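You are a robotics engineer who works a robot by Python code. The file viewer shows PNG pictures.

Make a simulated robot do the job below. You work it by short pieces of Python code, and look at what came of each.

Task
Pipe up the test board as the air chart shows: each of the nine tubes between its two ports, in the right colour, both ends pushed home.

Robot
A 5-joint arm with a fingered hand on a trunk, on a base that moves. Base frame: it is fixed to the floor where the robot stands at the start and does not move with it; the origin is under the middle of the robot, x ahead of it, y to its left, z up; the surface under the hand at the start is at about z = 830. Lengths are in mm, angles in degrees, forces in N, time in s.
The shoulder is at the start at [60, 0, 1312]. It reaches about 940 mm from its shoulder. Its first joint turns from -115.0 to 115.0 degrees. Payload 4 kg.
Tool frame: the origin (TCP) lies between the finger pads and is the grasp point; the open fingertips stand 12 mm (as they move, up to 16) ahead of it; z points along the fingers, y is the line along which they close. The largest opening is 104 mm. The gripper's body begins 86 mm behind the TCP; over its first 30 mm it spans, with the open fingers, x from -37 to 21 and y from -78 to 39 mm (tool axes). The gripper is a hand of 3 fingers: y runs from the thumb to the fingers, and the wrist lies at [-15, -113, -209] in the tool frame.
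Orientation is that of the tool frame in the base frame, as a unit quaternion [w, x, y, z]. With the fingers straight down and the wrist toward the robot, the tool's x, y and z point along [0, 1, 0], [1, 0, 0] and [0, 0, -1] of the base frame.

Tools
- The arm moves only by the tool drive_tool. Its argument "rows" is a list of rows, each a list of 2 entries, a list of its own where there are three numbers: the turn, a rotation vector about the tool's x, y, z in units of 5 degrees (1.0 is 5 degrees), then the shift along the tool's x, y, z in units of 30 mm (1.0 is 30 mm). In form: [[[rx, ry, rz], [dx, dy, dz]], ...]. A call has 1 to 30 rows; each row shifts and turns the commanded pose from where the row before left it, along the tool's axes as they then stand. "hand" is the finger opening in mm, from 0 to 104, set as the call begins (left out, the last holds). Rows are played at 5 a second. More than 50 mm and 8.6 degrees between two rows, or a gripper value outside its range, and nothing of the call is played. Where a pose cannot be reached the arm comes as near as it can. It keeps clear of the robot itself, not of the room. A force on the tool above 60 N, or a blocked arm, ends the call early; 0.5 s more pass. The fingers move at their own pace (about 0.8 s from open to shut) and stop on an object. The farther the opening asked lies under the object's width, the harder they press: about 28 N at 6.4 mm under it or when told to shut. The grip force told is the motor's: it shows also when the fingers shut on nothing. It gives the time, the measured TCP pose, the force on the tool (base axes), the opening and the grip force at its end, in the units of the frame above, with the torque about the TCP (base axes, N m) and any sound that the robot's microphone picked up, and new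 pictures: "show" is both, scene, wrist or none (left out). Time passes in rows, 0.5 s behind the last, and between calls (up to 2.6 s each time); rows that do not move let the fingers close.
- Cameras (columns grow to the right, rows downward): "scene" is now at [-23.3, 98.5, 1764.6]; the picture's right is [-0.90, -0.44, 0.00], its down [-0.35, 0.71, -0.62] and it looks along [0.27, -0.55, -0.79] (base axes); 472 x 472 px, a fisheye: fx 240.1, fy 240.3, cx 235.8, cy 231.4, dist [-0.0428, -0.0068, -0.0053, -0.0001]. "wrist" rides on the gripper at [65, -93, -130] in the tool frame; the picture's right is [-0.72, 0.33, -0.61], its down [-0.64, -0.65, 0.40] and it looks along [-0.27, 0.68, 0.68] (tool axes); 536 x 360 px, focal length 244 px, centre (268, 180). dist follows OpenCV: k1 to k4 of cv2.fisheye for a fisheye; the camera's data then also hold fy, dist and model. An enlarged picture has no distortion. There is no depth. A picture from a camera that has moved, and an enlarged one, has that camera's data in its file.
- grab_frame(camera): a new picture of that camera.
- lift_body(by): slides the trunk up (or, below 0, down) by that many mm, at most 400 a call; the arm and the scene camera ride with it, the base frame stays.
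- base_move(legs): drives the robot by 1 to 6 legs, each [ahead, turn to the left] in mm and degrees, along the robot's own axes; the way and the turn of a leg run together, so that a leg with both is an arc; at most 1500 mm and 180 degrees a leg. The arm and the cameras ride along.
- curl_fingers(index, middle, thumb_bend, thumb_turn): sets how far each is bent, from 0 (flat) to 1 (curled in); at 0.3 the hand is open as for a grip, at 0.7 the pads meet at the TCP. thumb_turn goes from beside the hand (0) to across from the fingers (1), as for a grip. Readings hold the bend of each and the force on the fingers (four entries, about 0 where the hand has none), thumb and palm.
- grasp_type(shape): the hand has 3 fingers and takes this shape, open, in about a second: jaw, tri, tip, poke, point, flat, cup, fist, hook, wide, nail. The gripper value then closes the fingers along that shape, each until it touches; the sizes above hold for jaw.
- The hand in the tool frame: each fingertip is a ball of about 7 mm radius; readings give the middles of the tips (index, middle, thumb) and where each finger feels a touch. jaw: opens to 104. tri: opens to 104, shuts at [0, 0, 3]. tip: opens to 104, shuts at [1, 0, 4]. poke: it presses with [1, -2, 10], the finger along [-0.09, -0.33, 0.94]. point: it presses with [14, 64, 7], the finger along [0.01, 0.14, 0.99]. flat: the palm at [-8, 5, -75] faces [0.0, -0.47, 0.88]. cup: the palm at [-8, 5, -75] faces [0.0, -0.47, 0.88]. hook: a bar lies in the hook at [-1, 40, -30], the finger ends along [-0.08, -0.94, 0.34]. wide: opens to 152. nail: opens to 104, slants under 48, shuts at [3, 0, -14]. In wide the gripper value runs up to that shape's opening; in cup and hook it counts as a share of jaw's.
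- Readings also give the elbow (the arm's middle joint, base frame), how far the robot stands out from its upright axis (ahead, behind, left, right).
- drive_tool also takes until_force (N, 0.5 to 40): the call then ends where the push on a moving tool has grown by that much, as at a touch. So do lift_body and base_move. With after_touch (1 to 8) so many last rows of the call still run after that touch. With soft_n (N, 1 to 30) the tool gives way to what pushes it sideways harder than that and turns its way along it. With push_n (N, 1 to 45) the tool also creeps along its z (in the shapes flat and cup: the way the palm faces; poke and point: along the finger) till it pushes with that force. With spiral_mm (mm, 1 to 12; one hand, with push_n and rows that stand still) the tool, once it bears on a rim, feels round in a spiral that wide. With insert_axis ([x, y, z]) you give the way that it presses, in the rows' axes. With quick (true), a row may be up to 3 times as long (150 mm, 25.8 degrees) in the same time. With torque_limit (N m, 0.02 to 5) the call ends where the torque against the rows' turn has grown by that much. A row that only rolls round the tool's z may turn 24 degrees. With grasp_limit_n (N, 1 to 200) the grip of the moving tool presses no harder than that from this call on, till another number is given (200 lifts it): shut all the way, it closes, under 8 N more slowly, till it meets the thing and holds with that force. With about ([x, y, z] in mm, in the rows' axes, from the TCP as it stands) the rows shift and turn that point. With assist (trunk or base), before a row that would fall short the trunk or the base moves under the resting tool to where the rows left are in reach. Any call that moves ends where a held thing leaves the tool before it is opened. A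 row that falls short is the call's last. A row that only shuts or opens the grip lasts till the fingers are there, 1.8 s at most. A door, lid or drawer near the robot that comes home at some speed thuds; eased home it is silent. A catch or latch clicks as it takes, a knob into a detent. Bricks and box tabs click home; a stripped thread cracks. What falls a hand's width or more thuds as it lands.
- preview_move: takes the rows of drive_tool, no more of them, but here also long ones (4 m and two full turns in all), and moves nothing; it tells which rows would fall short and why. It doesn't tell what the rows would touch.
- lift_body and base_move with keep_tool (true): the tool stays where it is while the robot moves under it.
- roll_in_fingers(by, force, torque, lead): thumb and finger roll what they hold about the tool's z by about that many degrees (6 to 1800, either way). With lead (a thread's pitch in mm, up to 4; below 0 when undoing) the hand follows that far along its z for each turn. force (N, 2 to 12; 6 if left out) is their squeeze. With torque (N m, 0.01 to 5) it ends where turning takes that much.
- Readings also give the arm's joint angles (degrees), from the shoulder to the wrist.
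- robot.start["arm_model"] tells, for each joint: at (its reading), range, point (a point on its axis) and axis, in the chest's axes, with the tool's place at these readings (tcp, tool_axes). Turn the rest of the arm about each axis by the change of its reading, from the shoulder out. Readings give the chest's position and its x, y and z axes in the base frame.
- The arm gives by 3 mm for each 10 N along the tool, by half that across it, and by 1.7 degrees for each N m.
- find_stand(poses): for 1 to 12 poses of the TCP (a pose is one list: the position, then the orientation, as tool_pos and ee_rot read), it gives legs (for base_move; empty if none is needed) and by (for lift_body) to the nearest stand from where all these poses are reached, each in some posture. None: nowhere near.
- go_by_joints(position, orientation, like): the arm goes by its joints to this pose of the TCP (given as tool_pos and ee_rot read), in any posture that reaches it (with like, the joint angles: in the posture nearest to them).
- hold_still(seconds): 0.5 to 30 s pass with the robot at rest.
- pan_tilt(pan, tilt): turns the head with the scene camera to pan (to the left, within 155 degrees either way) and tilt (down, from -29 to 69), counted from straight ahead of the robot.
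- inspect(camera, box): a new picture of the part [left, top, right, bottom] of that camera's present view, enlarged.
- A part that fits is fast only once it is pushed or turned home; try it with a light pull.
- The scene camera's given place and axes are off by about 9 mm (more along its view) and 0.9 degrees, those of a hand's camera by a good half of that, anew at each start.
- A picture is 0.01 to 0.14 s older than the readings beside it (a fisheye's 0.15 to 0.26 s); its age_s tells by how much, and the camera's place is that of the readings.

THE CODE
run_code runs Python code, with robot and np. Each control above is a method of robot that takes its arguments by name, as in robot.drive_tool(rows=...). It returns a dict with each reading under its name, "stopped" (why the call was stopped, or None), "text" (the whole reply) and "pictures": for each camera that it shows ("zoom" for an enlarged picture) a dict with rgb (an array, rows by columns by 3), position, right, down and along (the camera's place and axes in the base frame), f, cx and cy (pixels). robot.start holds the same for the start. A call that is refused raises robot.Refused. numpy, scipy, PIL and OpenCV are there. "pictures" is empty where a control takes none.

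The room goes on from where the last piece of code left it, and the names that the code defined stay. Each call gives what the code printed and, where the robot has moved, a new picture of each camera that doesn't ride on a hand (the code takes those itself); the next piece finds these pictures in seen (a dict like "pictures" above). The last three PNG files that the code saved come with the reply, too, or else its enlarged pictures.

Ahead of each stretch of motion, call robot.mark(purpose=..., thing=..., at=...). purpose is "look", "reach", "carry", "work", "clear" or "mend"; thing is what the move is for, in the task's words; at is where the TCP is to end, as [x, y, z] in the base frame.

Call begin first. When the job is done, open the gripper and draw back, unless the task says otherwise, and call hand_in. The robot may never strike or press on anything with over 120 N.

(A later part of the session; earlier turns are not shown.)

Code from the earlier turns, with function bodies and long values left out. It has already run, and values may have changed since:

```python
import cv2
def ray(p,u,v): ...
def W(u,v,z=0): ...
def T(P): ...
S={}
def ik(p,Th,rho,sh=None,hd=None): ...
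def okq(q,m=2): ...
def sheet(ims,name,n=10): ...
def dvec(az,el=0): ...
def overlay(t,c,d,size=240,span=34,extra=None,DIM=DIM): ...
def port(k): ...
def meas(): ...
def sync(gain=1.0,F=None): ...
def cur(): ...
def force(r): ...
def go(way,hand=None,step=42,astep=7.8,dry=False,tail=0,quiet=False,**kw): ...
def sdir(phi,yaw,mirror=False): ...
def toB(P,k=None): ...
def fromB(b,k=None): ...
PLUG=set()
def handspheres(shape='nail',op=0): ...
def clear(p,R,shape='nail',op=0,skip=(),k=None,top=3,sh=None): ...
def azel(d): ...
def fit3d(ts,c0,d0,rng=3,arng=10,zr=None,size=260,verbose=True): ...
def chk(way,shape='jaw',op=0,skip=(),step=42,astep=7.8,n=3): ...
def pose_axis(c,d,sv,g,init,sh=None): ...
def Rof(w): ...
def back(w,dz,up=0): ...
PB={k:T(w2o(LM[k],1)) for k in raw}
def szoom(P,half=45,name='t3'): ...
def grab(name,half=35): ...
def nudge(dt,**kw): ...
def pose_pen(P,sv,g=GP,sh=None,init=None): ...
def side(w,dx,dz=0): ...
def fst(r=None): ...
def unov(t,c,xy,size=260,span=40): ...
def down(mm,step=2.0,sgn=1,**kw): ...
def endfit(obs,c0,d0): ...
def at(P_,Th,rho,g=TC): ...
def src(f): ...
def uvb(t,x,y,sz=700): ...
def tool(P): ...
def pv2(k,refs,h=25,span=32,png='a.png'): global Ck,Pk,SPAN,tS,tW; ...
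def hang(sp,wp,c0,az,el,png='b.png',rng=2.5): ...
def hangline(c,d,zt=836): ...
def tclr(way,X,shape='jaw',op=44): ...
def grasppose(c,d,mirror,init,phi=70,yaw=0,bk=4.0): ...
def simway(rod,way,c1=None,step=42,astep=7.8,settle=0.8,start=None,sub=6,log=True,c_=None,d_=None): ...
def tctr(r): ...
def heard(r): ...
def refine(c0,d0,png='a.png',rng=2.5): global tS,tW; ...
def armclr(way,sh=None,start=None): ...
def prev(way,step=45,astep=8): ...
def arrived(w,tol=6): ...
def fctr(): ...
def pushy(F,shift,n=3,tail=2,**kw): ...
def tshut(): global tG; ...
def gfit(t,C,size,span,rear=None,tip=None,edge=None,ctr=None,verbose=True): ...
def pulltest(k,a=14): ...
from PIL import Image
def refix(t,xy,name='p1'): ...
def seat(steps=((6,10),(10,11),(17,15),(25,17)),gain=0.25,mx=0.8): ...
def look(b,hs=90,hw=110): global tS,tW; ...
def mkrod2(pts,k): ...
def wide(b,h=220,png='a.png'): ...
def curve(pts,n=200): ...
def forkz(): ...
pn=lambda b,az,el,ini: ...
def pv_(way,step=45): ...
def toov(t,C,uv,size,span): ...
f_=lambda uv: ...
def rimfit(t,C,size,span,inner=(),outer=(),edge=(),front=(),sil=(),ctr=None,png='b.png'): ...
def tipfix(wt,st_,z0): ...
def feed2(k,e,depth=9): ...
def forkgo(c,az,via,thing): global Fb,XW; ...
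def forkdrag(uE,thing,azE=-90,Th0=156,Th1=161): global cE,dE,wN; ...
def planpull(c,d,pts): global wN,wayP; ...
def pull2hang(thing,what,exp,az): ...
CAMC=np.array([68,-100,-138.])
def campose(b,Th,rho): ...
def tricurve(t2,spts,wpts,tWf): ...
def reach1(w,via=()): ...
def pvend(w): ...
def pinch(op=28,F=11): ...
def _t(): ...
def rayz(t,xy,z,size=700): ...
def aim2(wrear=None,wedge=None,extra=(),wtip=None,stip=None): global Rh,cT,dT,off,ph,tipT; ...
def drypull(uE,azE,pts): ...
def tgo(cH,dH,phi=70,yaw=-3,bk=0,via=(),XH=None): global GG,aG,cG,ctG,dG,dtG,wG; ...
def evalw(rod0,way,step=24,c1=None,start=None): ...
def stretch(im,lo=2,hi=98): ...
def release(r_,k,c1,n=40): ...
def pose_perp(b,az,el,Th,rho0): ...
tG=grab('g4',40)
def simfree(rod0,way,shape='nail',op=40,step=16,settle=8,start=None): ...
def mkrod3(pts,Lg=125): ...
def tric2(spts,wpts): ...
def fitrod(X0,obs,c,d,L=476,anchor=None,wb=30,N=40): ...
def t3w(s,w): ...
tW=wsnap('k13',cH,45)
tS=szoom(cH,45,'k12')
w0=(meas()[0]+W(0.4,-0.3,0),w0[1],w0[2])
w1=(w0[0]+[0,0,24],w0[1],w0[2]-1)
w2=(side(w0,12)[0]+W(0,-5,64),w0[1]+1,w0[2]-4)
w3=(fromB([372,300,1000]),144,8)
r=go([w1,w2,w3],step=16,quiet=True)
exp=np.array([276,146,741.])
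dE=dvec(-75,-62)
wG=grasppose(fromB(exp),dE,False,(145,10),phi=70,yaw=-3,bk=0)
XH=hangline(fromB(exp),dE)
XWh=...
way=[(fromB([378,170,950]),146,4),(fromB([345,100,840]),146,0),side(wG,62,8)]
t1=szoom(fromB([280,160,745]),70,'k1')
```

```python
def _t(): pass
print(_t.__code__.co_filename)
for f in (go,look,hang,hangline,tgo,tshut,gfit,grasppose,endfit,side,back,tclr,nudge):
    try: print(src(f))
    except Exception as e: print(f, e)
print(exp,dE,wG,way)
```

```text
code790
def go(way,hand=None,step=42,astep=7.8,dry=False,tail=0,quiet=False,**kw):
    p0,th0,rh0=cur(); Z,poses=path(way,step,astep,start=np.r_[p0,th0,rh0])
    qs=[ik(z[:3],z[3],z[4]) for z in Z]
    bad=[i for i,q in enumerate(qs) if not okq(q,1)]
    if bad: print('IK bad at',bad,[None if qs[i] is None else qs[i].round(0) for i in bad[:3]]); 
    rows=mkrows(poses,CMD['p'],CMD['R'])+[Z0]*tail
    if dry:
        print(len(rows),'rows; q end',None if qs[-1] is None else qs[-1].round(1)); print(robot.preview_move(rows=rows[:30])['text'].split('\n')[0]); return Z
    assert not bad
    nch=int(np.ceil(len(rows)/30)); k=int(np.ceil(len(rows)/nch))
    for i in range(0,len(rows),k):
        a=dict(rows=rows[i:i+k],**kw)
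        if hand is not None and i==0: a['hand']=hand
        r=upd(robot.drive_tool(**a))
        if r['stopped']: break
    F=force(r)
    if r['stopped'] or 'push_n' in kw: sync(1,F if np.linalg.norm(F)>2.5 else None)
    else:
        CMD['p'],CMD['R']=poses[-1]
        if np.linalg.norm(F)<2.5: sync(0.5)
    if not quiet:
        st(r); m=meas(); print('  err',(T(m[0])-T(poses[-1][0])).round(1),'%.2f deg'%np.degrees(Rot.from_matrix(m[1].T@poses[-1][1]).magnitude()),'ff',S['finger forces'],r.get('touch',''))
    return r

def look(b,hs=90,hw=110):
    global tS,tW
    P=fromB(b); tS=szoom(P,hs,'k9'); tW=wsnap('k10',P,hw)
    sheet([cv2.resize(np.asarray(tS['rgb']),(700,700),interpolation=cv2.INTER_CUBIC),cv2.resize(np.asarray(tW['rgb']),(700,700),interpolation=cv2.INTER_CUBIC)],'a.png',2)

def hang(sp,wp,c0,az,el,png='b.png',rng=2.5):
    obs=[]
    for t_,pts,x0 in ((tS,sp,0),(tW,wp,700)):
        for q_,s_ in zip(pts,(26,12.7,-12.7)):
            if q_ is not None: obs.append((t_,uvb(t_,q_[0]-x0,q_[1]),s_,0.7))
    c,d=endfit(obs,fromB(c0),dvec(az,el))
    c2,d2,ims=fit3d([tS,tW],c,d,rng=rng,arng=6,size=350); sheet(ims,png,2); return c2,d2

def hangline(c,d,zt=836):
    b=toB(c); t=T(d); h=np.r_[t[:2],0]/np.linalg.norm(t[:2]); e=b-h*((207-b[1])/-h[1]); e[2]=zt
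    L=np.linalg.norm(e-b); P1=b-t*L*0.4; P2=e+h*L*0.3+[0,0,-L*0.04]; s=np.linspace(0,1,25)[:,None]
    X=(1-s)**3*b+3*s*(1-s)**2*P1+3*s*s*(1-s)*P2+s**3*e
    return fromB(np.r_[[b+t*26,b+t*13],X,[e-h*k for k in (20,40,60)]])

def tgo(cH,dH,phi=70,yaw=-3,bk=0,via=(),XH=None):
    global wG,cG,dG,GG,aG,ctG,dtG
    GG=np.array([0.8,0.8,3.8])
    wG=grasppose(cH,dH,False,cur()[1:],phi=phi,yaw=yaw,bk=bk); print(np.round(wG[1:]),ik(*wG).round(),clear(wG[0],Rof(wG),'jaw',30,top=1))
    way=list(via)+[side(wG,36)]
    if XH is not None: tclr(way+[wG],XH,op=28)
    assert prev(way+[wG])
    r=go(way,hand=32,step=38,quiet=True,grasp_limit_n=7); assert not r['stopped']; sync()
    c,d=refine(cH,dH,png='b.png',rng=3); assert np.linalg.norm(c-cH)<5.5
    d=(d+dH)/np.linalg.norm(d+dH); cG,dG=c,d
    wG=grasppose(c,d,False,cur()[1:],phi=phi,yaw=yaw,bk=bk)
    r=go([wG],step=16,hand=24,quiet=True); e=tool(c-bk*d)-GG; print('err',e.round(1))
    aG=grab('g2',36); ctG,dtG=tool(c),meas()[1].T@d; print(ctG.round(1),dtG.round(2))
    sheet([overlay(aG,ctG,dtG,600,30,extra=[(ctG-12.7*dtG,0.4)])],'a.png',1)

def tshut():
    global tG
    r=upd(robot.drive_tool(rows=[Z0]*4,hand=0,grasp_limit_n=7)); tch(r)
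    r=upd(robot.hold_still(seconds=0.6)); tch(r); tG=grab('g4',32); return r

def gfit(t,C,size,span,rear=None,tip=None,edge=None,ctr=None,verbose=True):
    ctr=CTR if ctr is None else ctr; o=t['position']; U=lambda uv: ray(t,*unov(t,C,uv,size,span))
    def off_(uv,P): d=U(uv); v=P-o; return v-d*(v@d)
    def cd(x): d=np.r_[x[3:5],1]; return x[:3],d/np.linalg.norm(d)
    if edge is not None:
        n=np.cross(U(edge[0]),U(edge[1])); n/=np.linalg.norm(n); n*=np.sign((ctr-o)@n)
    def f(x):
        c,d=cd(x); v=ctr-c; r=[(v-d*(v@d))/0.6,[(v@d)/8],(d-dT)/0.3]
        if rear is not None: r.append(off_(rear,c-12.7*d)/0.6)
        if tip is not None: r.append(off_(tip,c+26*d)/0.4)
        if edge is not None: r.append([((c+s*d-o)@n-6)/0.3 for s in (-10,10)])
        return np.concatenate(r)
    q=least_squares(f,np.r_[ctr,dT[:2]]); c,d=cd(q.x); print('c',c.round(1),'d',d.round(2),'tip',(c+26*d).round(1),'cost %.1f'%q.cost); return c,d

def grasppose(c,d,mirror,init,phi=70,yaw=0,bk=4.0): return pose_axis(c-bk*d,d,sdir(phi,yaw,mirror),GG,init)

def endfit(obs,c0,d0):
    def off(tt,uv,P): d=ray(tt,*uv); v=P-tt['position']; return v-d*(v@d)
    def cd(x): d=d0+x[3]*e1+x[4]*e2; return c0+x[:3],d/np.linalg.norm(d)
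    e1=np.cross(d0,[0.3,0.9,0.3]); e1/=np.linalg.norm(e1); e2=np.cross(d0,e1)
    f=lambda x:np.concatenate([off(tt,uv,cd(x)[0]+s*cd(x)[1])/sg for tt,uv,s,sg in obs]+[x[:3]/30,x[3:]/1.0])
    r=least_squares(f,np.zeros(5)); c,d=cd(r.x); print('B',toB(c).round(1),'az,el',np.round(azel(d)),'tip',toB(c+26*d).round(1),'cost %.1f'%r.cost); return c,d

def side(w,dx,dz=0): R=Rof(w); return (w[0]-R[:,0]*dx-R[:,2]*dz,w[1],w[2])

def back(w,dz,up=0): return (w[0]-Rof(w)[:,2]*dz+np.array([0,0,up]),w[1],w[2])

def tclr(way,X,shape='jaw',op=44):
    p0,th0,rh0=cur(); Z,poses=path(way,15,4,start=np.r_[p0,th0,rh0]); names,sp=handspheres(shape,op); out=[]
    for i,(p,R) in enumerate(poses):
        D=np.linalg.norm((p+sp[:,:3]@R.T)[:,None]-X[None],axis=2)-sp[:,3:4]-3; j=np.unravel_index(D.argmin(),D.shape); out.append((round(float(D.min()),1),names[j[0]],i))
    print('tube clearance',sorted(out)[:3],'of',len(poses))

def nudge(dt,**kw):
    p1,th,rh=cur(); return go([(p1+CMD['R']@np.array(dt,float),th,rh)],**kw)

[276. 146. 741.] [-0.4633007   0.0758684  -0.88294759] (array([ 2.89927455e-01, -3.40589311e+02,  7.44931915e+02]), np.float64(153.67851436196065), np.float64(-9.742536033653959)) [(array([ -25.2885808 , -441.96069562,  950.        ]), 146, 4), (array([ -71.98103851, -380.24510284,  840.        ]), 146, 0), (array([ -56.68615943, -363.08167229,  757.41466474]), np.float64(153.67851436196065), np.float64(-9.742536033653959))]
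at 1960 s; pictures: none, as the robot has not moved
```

```python
print(cur(), toB(cur()[0]))
robot.mark(purpose='reach',thing='blue tube from 2A, second end',at=[float(x) for x in wG[0]])
assert prev(way)
r=go(way,hand=32)
print(r['stopped'])
look(exp+[0,0,10],55,65)
```

```text
(array([  92.78249264, -496.40370348,  999.80675703]), np.float64(143.85465336894524), np.float64(8.090976699644102)) [371.4341251  299.85264254 999.80675703]
10 every row is in reach
t 1962.9 uvz [351.8  96.7 760.7] Th 153.7 rho -9.8 off -0.05 F [0.  0.1 0.5] gap 31.4 grip 0.1 sh [ -81. -151. 1197.] hd 46.2 q [ 17.2  61.8 106.  -14.1  -9.7] None
  err [-2.5 -0.4  2.2] 0.14 deg ff [0.  0.1 0.  0.  0.1 0. ] 
None
at 1963 s; pictures: scene, a.png
```

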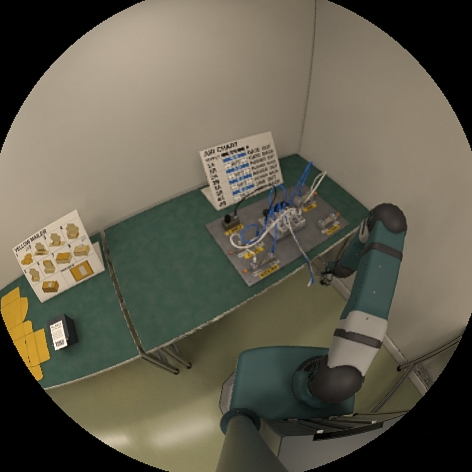

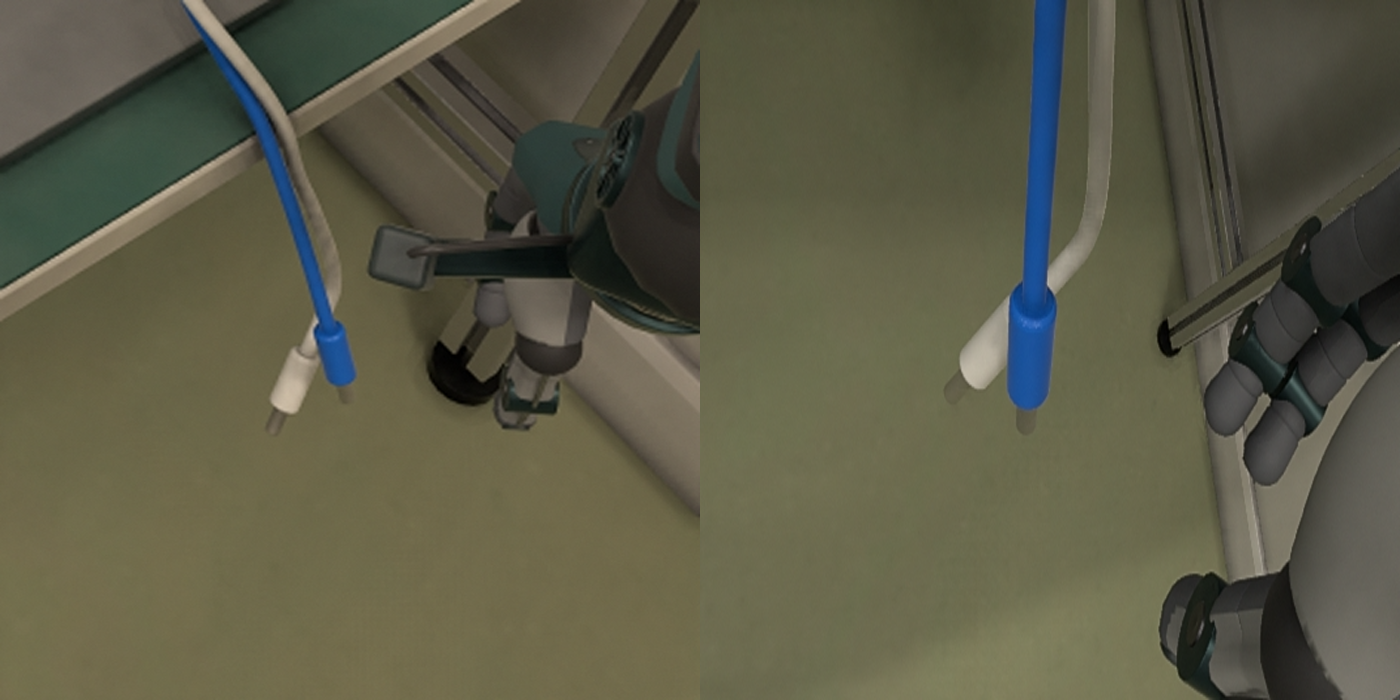

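```python
print(toB(tS['position']),toB(tW['position']))
P=fromB(exp); a=tS['position']-P; b=tW['position']-P; print('angle',np.degrees(np.arccos(a@b/np.linalg.norm(a)/np.linalg.norm(b))))
cH,dH=hang([(348,401),(342,378),(329,329)],[(1026,427),(1028,396),(1033,300)],exp,-75,-62)
print(toB(cH),azel(dH))
cW_,dW_=hang([(272,432),(283,407),(302,357)],[(954,394),(976,370),None],[274,155,707],-148,-60,png='c.png')
print(toB(cW_),azel(dW_))
```

```text
[-273.36156203  -74.46380165 1666.31410835] [224.24172091 120.3585473  892.81444009]
angle 11.941381854033668
B [274.4 147.1 743.6] az,el [-79. -61.] tip [277.5 134.8 721. ] cost 3.1
B [274.3 147.2 744.2] az,el [-73.4 -63.6] scores [np.float64(1.06), np.float64(0.95)]
[274.29643369 147.22635919 744.15267608] (np.float64(-73.40832931540236), np.float64(-63.647056345816075))
B [279.1 158.3 695.8] az,el [-150.  -63.] tip [269.3 152.  672.6] cost 1.0
B [279.  158.  700.6] az,el [-155.1  -56.8] scores [np.float64(0.53), np.float64(0.47)]
[278.99415698 158.00315996 700.58731358] (np.float64(-155.08136840014043), np.float64(-56.81295463604212))
at 1963 s; pictures: b.png, c.png
```

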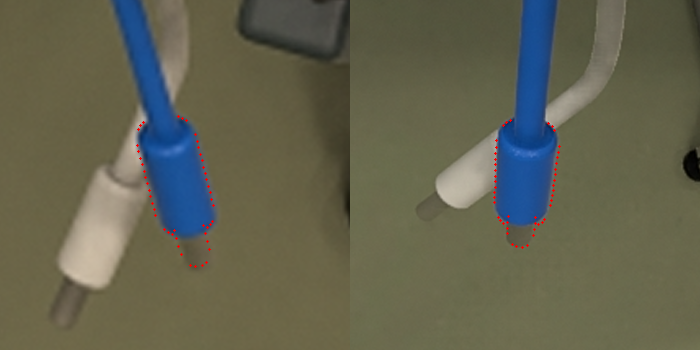

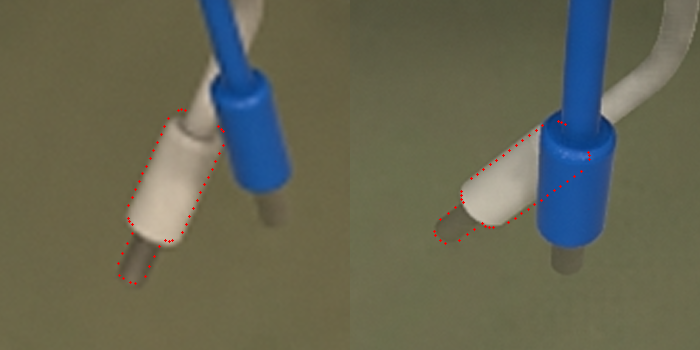

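```python
cH=fromB([274.4,147.1,743.8]); dH=dvec(-76,-62.5)
XH=hangline(cH,dH)
print(XWh.shape); print(toB(XWh)[::3].round(0))
for yaw in (-3,-8):
  for phi in (70,76):
    w=grasppose(cH,dH,False,cur()[1:],phi=phi,yaw=yaw,bk=0)
    R=Rof(w); print(phi,yaw,np.round(w[1:]),toB(w[0]).round(),clear(w[0],R,'jaw',30,top=1))
w=grasppose(cH,dH,False,cur()[1:],phi=70,yaw=-3,bk=0); R=Rof(w)
print(((XWh-w[0])@R)[::2].round(0))
print(((XH-w[0])@R)[::3].round(0))
print(S['finger tips'] if 'finger tips' in S else S.keys())
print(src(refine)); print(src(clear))
```

```text
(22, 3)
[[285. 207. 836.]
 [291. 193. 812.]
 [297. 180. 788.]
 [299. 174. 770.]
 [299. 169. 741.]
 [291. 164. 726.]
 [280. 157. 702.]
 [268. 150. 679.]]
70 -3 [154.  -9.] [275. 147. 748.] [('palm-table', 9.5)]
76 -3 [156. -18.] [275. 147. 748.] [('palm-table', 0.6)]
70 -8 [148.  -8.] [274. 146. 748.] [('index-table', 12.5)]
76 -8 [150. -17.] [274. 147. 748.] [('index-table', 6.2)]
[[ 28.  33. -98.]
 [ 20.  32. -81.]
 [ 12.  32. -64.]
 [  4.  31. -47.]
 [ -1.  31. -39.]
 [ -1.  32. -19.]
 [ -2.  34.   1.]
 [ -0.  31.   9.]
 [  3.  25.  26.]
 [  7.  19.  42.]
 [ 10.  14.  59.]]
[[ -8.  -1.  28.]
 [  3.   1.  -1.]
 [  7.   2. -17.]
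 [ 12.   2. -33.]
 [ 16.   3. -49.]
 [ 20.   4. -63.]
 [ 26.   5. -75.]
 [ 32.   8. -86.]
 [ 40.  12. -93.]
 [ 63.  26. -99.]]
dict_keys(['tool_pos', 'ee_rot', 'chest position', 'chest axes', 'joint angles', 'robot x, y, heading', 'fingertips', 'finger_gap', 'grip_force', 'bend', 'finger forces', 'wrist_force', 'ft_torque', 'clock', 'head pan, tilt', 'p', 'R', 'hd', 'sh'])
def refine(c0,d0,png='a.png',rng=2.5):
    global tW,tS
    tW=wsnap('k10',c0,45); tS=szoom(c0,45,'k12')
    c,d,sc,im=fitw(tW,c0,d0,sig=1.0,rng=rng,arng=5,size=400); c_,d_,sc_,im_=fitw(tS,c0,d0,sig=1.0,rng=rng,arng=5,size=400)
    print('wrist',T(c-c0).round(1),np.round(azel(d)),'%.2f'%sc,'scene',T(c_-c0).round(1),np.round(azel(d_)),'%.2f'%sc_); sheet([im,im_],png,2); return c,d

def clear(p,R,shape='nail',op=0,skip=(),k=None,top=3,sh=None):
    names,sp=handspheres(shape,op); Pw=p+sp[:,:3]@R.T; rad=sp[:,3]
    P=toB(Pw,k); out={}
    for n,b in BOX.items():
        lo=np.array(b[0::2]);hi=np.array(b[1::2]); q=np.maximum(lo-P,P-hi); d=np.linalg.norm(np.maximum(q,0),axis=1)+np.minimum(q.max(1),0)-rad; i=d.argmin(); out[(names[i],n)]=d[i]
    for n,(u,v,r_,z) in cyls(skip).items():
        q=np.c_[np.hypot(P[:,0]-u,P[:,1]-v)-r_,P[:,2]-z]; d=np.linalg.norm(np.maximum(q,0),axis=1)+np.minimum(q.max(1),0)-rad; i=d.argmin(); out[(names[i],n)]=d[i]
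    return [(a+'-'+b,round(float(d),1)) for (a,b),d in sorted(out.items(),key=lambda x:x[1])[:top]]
at 1963 s; pictures: none, as the robot has not moved
```

```python
for op in (22,32):
    names,sp=handspheres('jaw',op)
    print(op)
    for n,s_ in zip(names,sp):
        if n in('index','middle','thumb'): print(n,s_.round(0))
print(S['fingertips'])
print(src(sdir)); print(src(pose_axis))
```

```text
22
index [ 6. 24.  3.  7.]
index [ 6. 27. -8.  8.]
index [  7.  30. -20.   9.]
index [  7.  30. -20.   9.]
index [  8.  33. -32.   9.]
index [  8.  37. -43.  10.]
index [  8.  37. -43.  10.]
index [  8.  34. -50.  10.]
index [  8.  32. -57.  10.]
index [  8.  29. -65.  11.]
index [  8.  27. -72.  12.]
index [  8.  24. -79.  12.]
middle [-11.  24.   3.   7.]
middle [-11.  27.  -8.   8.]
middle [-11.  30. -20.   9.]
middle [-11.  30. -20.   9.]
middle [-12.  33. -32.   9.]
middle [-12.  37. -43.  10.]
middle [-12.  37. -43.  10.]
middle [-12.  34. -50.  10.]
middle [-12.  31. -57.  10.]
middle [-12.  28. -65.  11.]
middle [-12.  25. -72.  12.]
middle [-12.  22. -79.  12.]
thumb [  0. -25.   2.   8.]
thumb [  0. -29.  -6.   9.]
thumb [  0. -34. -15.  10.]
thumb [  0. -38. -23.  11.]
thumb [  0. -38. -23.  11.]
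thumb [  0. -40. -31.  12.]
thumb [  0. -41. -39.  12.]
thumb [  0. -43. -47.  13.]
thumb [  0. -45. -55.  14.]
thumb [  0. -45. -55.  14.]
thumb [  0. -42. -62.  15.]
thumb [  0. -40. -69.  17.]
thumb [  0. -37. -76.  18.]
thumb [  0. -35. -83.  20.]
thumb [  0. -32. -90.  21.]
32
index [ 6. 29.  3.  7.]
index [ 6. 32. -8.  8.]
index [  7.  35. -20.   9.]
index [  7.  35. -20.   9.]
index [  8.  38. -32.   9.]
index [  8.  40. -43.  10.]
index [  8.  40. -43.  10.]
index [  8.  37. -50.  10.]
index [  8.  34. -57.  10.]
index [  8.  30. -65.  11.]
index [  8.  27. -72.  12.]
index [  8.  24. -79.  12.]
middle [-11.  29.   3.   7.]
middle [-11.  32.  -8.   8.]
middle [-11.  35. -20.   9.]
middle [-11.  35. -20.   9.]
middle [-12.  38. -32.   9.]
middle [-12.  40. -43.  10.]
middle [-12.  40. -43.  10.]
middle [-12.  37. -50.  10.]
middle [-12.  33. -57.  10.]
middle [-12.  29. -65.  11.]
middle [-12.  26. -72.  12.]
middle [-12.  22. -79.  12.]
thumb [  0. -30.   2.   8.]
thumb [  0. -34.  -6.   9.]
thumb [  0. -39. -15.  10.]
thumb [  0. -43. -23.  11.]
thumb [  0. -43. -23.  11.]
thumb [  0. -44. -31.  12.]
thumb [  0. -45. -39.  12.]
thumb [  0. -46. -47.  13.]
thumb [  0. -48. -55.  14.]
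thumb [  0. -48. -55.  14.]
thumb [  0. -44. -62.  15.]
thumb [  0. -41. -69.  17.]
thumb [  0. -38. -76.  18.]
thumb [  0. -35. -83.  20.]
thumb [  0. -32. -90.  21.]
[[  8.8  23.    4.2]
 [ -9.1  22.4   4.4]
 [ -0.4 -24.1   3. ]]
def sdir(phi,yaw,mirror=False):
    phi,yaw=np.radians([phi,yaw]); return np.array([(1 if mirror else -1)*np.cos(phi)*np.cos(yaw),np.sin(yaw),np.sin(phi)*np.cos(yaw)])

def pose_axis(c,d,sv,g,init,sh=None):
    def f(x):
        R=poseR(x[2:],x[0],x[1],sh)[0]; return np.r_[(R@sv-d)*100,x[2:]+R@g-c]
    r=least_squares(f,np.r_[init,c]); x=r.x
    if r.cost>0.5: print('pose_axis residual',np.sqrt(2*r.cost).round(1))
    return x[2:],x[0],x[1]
at 1963 s; pictures: none, as the robot has not moved
```

```python
def sh3(w,d): return (w[0]+Rof(w)@np.array(d,float),w[1],w[2])
GG=np.array([0.8,0.8,3.8])
wG=grasppose(cH,dH,False,cur()[1:],phi=70,yaw=-5,bk=0); print(np.round(wG[1:]),clear(wG[0],Rof(wG),'jaw',24,top=2))
way=[sh3(wG,[-32,-6,0])]
assert prev(way+[wG])
tS0,tW0=tS,tW
r=go(way,hand=25,step=38,grasp_limit_n=7); sync()
look(toB(cH),45,45)
```

```text
[151.  -8.] [('palm-table', 11.7), ('palm-board', 52.4)]
2 every row is in reach
t 1963.6 uvz [325.7 113.7 752.2] Th 151.2 rho -8.3 off -0.01 F [-0.3  0.5 -0.5] gap 27.0 grip 0.8 sh [ -81. -151. 1197.] hd 46.2 q [ 14.2  62.5 109.5 -21.   -8.3] None
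  err [ 0.2 -0.1  0.8] 0.13 deg ff [0. 0. 0. 0. 0. 0.]
at 1964 s; pictures: scene, a.png
```

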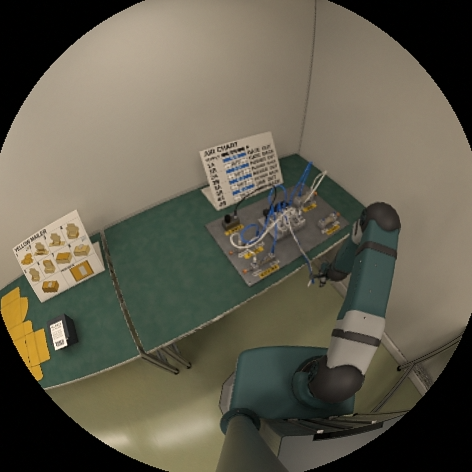

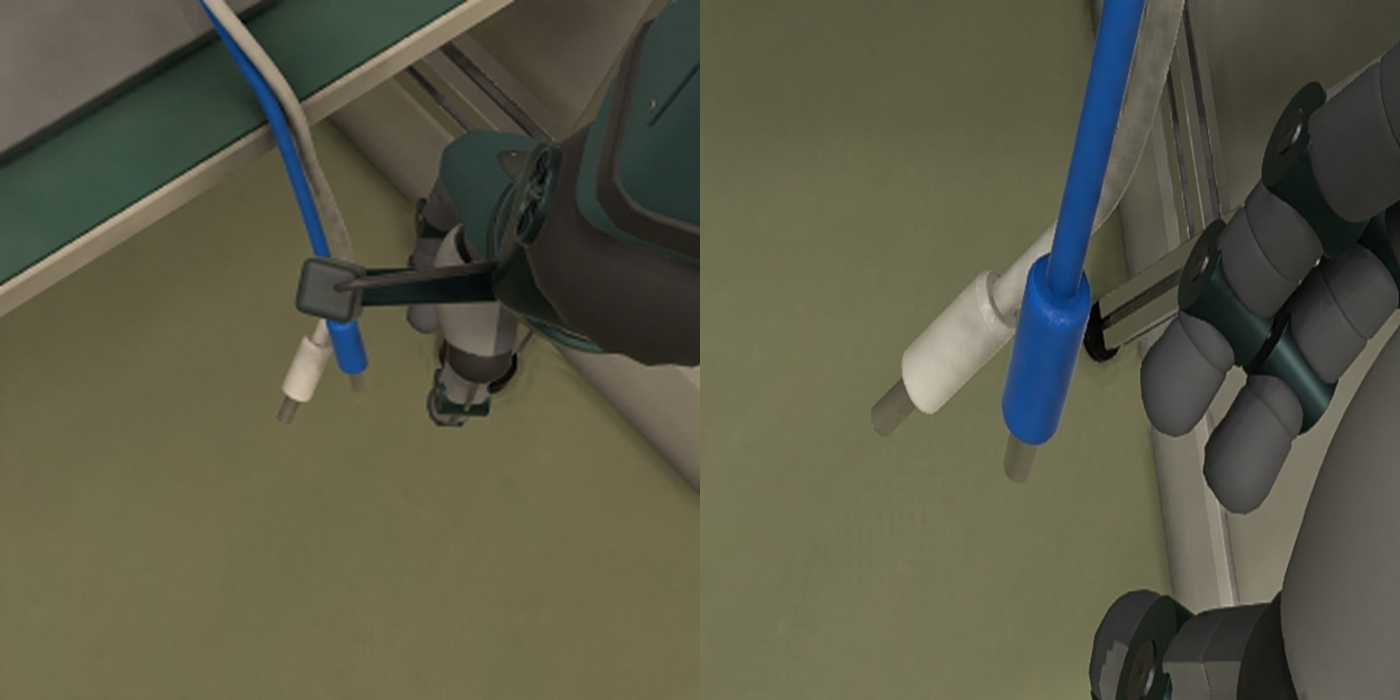

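```python
obs=[]
for t_,pts,x0 in ((tS0,[(348,401),(342,378),(329,329)],0),(tW0,[(1026,427),(1028,396),(1033,300)],700),(tW,[(1018,473),(1030,425),(1060,281)],700)):
    for q_,s_ in zip(pts,(26,12.7,-12.7)):
        obs.append((t_,uvb(t_,q_[0]-x0,q_[1]),s_,0.7 if x0 else 1.5))
c,d=endfit(obs,cH,dH)
c2,d2,ims=fit3d([tW0,tW],c,d,rng=2.5,arng=6,size=450); sheet(ims,'b.png',2)
print(toB(c2),azel(d2))
# white
obs=[]
for t_,pts,x0 in ((tS0,[(272,432),(283,407),(302,357)],0),(tW0,[(954,394),(976,370),None],700),(tW,[(884,423),(925,383),(1003,298)],700)):
    for q_,s_ in zip(pts,(26,12.7,-12.7)):
        if q_ is not None: obs.append((t_,uvb(t_,q_[0]-x0,q_[1]),s_,0.7 if x0 else 1.5))
cw,dw=endfit(obs,cW_,dW_)
```

```text
B [275.4 147.9 739.6] az,el [-80. -59.] tip [278.5 135.  717.2] cost 5.9
B [276.4 148.4 737.6] az,el [-77.  -62.1] scores [np.float64(1.07), np.float64(1.1)]
[276.37675986 148.37353768 737.59060097] (np.float64(-77.00570148048106), np.float64(-62.062682967415284))
B [280.  158.6 695.4] az,el [-152.  -60.] tip [268.8 151.7 672.9] cost 1.8
at 1964 s; pictures: b.png
```

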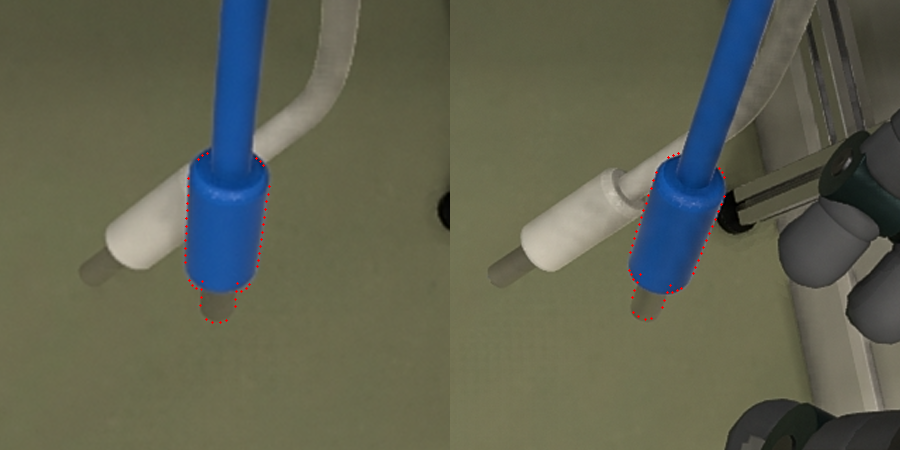

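```python
cH=fromB([275.8,148.1,739.0]); dH=dvec(-78,-61)
wG=grasppose(cH,dH,False,cur()[1:],phi=70,yaw=-4,bk=0); print(np.round(wG[1:]),clear(wG[0],Rof(wG),'jaw',24,top=2))
way=[sh3(wG,[-8,-5,0]),wG]
assert prev(way)
r=go(way,step=13,tail=2)
cG,dG=cH,dH
print('err',(tool(cH)-GG).round(1))
aG=grab('g2',36); ctG,dtG=tool(cH),meas()[1].T@dH; print(ctG.round(1),dtG.round(2))
sheet([overlay(aG,ctG,dtG,600,30,extra=[(ctG-12.7*dtG,0.4)])],'a.png',1)
```

```text
[155. -10.] [('palm-table', 6.6), ('palm-board', 47.6)]
1 every row is in reach
t 1965.1 uvz [309.  144.2 743.1] Th 154.9 rho -9.4 off -0.14 F [-0.1 -0.3  0.4] gap 24.7 grip 0.0 sh [ -81. -151. 1197.] hd 46.2 q [ 10.1  64.  105.5 -14.6  -9.7] None
  err [-1.1  1.4 -0.6] 0.28 deg ff [0.1 0.  0.1 0.  0.1 0. ] 
err [-1.8 -0.3 -0.4]
[-1.   0.5  3.4] [-0.34 -0.07  0.94]
at 1965 s; pictures: scene, a.png
```

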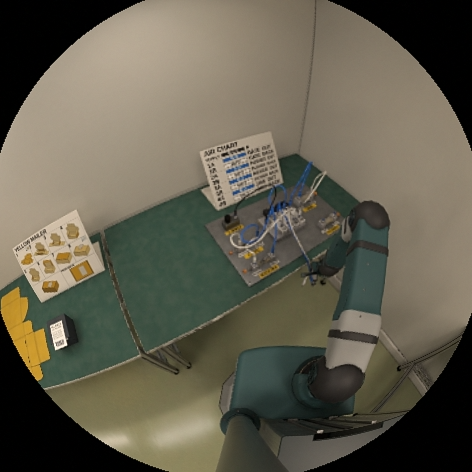

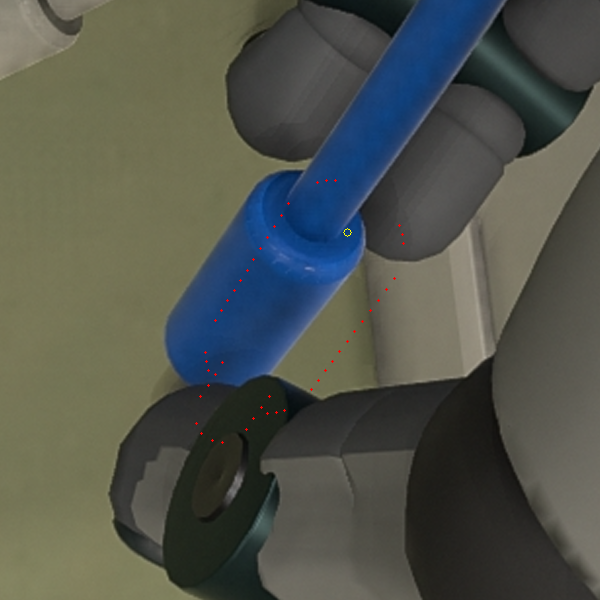

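```python
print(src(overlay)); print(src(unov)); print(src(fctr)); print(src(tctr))
look(toB(cH)+[0,0,15],55,60)
```

```text
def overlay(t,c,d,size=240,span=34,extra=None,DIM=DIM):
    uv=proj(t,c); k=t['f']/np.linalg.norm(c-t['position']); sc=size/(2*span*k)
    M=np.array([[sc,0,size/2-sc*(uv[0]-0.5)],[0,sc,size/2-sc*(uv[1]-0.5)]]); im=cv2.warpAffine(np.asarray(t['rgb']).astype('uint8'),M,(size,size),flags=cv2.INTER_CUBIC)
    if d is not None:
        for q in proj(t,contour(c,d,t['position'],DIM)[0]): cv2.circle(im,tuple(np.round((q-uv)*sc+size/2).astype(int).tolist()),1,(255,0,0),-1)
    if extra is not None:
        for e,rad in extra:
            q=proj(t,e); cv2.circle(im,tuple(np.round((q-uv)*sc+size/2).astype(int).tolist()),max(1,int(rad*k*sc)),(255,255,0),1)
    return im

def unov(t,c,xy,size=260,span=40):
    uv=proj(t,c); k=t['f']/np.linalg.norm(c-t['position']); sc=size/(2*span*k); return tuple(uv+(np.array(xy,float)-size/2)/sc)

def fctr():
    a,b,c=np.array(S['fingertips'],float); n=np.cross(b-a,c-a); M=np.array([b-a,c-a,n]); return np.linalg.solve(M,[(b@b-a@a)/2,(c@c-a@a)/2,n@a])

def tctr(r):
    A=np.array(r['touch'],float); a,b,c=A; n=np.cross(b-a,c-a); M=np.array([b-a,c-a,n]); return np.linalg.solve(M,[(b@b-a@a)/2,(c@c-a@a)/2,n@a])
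at 1965 s; pictures: a.png
```

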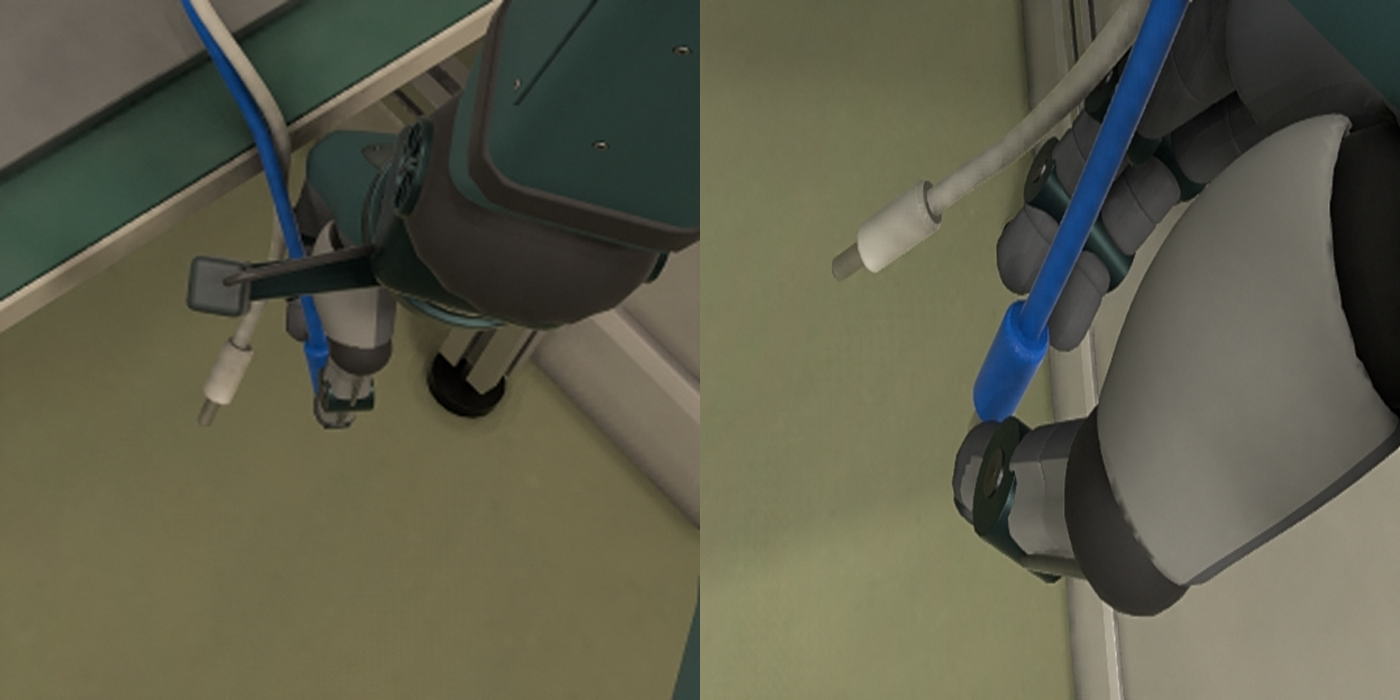

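```python
t=aG; o=t['position']; dr=ray(t,*unov(t,ctG,(312,222),600,30)); print(o,dr)
rear0=ctG-12.7*dtG
# intersect with plane perpendicular to tube
s=((rear0-o)@dtG)/(dr@dtG); print('perp plane',(o+s*dr-rear0).round(1))
v=rear0-o; print('min',(o+dr*(v@dr)-rear0).round(1))
# horizontal plane
zt=meas()[1].T@np.array([0,0,1.]); s=((rear0-o)@zt)/(dr@zt); print('horiz',(o+s*dr-rear0).round(1))
# scene
Rm=meas()[1]; pm=meas()[0]
ds=ray(tS,*uvb(tS,316,347)); rb=cH-12.7*dH; s=(rb[2]-tS['position'][2])/ds[2]; print('scene horiz',(Rm.T@(tS['position']+s*ds-rb)).round(1))
ds=ray(tS0,*uvb(tS0,329,329)); s=(rb[2]-tS0['position'][2])/ds[2]; print('scene0 horiz',(Rm.T@(tS0['position']+s*ds-rb)).round(1))
```

```text
[  63.23487686  -87.95818291 -123.72528603] [-0.36178944  0.56431676  0.74206132]
perp plane [ 3.1 -0.8  1.1]
min [ 2.8 -0.4  1.7]
horiz [ 3.6 -1.6  0.1]
scene horiz [ 3.8 -2.2  0.2]
scene0 horiz [-1.4  1.4 -0.2]
at 1965 s; pictures: none, as the robot has not moved
```

```python
r=nudge([1.2,-1.0,0],quiet=True)
r=tshut(); CTR=(fctr()+tctr(r))/2; print(CTR.round(1),fctr().round(1))
C_=CTR.copy(); dT=dtG
sheet([overlay(tG,C_,dT,600,30,extra=[(C_-12.7*dT,0.4)])],'a.png',1)
```

```text
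t 1968.1 bend [0.67, 0.71, 0.69, 1.0] tips [[10.4, 9.5, 5.1], [-8.6, 5.0, 3.6], [0.3, -8.3, 3.2]] ff [4.4, 2.4, 5.0, 0.1] gap 1.6 grip 6.6 ([[7.3, 5.6, 3.9], [-4.2, 3.4, 8.3], [2.7, -4.1, 4.2]], None)
   axis pts [[3.9, 1.3, 2.6], [-0.5, 2.0, 12.3], [5.4, 0.7, 5.3]]
t 1969.0 bend [0.67, 0.71, 0.69, 1.0] tips [[10.4, 9.5, 5.1], [-8.3, 3.8, 1.4], [0.3, -8.3, 3.2]] ff [5.2, 2.9, 5.4, 0.1] gap 1.8 grip 7.4 ([[7.5, 5.2, 4.3], [-5.1, 2.1, 5.8], [1.2, -3.5, 3.5]], None)
   axis pts [[4.4, 0.6, 3.4], [-2.0, 0.4, 10.1], [2.2, 2.0, 3.8]]
[1.8 2.7 4.2] [2.3 2.4 3.5]
at 1970 s; pictures: scene, a.png
```

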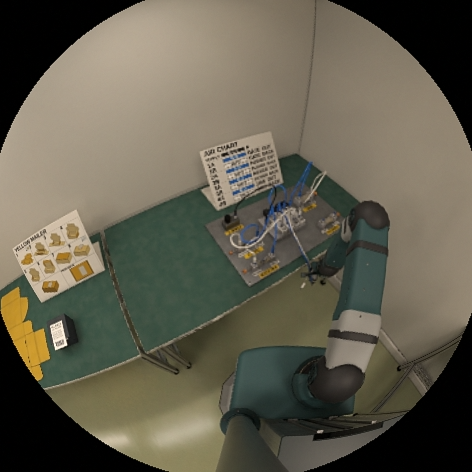

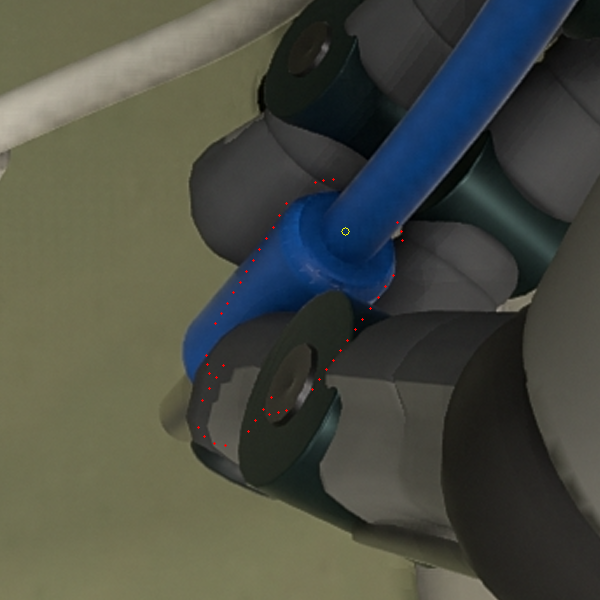

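```python
cT,dT=gfit(tG,C_,600,30,rear=(346,245),tip=(181,419),edge=((289,207),(190,333))); tipT=cT+26*dT
sheet([overlay(tG,cT,dT,600,30,extra=[(cT-12.7*dT,0.4)])],'a.png',1)
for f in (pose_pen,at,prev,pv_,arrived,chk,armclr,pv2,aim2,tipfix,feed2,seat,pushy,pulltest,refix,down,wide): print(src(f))
print(port('PO'),toB(port('PO')))
```

```text
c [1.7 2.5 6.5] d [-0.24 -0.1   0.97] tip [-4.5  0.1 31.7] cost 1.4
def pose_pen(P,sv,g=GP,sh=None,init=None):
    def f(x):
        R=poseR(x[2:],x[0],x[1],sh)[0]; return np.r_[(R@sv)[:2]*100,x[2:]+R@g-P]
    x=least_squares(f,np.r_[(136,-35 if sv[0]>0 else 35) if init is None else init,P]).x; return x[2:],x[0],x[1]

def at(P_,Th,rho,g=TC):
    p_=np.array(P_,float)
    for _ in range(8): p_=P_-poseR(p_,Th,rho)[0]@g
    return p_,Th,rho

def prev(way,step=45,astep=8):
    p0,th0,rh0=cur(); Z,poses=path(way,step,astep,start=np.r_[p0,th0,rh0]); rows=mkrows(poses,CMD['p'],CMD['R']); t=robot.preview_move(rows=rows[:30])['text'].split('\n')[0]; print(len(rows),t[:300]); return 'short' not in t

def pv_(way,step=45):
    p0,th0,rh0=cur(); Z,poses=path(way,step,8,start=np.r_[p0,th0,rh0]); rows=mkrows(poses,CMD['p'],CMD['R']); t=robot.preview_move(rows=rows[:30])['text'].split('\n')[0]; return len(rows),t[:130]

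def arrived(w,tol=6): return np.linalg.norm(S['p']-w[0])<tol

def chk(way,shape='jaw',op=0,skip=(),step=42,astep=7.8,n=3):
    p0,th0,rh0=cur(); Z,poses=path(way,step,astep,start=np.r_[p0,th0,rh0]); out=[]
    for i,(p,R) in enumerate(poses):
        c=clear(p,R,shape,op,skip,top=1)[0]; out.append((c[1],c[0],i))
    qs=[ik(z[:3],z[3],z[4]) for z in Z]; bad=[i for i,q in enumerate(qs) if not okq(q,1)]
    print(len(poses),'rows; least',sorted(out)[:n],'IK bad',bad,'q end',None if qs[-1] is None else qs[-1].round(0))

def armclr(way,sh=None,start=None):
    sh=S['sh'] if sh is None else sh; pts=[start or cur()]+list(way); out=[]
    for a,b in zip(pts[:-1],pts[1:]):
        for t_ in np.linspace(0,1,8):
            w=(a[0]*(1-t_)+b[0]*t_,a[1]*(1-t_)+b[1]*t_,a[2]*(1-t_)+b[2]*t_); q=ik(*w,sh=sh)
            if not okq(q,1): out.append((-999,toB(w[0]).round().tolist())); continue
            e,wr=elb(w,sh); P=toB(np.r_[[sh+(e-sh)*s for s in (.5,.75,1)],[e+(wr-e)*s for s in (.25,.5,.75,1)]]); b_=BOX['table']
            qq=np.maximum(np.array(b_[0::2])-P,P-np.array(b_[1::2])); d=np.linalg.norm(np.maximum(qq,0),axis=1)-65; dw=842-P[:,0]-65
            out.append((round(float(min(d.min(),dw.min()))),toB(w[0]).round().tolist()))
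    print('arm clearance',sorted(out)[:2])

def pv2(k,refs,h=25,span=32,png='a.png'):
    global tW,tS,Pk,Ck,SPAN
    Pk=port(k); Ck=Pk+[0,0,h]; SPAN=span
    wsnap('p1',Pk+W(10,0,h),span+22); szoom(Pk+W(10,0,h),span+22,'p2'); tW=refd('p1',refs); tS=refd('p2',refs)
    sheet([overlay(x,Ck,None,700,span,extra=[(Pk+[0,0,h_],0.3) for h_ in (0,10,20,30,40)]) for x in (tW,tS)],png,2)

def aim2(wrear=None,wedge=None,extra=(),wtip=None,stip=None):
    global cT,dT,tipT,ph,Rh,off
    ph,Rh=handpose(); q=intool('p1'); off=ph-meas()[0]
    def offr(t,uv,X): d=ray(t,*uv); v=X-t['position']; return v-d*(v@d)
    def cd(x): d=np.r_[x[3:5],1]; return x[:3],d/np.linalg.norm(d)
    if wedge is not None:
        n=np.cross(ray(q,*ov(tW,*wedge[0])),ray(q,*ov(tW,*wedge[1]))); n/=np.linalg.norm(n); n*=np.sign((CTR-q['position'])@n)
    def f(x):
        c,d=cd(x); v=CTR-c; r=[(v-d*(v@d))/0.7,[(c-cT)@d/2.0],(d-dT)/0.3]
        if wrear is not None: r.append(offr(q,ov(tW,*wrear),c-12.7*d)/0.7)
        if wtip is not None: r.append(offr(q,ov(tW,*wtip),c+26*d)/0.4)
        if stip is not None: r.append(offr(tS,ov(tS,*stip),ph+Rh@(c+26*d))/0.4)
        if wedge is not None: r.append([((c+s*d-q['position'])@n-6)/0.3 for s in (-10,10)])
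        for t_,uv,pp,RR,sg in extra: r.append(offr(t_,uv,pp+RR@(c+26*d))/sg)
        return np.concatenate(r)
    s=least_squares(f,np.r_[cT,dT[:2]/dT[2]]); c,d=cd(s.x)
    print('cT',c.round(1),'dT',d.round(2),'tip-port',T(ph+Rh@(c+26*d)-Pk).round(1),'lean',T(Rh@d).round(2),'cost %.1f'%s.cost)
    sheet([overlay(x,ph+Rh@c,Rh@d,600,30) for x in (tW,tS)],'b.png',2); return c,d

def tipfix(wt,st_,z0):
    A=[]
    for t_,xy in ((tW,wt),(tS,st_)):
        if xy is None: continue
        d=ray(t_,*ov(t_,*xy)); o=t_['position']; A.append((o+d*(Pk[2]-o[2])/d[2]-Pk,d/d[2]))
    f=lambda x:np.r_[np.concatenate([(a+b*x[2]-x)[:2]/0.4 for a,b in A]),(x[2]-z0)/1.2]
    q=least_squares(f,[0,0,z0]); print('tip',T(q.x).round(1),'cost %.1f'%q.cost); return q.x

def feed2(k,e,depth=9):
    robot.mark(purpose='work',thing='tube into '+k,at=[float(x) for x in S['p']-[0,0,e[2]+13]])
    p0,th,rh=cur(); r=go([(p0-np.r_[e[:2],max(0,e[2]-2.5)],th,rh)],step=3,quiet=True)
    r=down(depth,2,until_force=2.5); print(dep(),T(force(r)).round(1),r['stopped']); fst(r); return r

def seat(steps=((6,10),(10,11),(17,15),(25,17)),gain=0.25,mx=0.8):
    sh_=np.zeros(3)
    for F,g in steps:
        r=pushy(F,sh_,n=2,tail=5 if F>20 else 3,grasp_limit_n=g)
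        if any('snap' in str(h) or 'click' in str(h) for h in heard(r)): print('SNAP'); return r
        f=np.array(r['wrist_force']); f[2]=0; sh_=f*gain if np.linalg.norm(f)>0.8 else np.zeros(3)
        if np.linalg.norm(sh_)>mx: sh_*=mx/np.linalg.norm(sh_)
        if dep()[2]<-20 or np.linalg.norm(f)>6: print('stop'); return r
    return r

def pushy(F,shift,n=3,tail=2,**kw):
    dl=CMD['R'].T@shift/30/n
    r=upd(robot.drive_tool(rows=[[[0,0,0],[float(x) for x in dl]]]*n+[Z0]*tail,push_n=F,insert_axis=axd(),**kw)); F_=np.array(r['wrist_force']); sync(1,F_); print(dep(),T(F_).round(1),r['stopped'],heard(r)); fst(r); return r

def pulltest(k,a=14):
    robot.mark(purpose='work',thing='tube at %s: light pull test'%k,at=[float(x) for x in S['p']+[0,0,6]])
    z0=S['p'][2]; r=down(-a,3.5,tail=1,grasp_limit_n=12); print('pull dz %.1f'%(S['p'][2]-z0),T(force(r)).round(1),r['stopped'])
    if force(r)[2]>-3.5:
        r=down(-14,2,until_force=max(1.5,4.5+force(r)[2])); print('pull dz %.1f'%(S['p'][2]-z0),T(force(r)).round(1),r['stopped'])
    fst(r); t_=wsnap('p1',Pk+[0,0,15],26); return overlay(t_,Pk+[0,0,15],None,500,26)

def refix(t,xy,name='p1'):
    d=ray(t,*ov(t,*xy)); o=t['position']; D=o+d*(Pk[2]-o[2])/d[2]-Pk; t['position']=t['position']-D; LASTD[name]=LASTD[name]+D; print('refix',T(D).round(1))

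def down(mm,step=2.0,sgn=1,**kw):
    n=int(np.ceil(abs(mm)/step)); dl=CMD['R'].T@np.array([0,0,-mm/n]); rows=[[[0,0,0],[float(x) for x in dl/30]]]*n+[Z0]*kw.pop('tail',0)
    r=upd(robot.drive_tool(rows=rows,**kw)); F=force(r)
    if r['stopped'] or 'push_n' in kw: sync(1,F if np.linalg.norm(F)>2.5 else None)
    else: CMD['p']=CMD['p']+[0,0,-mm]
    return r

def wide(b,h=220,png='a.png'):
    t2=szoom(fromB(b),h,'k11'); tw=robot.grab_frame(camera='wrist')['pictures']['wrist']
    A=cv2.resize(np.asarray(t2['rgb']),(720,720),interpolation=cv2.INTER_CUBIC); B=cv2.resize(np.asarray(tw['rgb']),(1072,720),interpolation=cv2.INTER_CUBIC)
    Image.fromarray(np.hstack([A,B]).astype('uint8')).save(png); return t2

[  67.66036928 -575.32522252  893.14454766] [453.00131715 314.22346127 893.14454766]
at 1970 s; pictures: a.png
```

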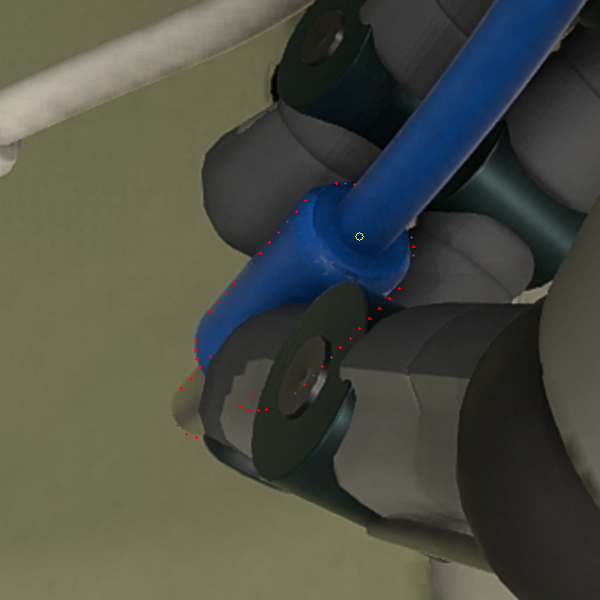

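```python
t2=szoom(fromB([350,320,880]),190,'k11')
im=cv2.resize(np.asarray(t2['rgb']),(1100,1100),interpolation=cv2.INTER_CUBIC)
Image.fromarray(im.astype('uint8')).save('a.png')
print(PB); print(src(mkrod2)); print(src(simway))
```

```text
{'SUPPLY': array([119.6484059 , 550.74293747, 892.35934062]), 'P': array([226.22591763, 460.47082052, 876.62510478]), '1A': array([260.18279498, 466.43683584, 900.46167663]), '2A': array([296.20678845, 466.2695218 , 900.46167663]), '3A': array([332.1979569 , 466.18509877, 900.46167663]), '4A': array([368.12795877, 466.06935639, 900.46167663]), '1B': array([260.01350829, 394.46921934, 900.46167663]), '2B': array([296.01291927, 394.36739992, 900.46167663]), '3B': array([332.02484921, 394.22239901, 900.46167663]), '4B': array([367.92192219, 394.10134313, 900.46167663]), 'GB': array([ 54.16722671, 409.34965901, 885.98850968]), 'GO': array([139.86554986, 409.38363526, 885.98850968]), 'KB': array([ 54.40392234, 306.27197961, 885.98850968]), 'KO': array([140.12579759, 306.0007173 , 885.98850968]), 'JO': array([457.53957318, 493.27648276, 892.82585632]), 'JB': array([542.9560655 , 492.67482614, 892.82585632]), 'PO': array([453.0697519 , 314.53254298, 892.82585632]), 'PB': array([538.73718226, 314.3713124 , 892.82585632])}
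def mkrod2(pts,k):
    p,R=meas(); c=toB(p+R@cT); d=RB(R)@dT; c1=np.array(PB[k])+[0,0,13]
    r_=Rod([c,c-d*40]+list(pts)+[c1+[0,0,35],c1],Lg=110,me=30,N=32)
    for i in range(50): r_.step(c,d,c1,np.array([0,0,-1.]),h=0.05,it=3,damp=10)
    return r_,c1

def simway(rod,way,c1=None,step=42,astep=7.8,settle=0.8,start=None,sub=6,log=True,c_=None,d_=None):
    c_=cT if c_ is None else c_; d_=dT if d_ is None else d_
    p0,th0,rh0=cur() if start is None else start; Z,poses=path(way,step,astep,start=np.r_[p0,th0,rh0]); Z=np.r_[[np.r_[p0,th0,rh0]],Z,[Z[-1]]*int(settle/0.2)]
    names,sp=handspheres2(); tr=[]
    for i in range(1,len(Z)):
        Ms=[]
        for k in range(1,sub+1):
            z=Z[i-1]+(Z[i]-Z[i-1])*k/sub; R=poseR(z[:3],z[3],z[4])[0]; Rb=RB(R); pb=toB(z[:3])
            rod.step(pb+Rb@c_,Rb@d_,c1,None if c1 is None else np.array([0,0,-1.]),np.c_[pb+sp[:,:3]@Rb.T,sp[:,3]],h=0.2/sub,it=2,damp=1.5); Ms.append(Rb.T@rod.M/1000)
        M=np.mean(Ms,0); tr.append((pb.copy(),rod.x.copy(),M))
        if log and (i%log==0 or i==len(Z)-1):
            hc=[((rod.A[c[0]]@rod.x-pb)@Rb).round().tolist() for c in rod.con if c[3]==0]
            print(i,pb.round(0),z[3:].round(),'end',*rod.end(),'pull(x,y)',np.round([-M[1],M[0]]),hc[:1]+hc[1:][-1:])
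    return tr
at 1970 s; pictures: a.png
```

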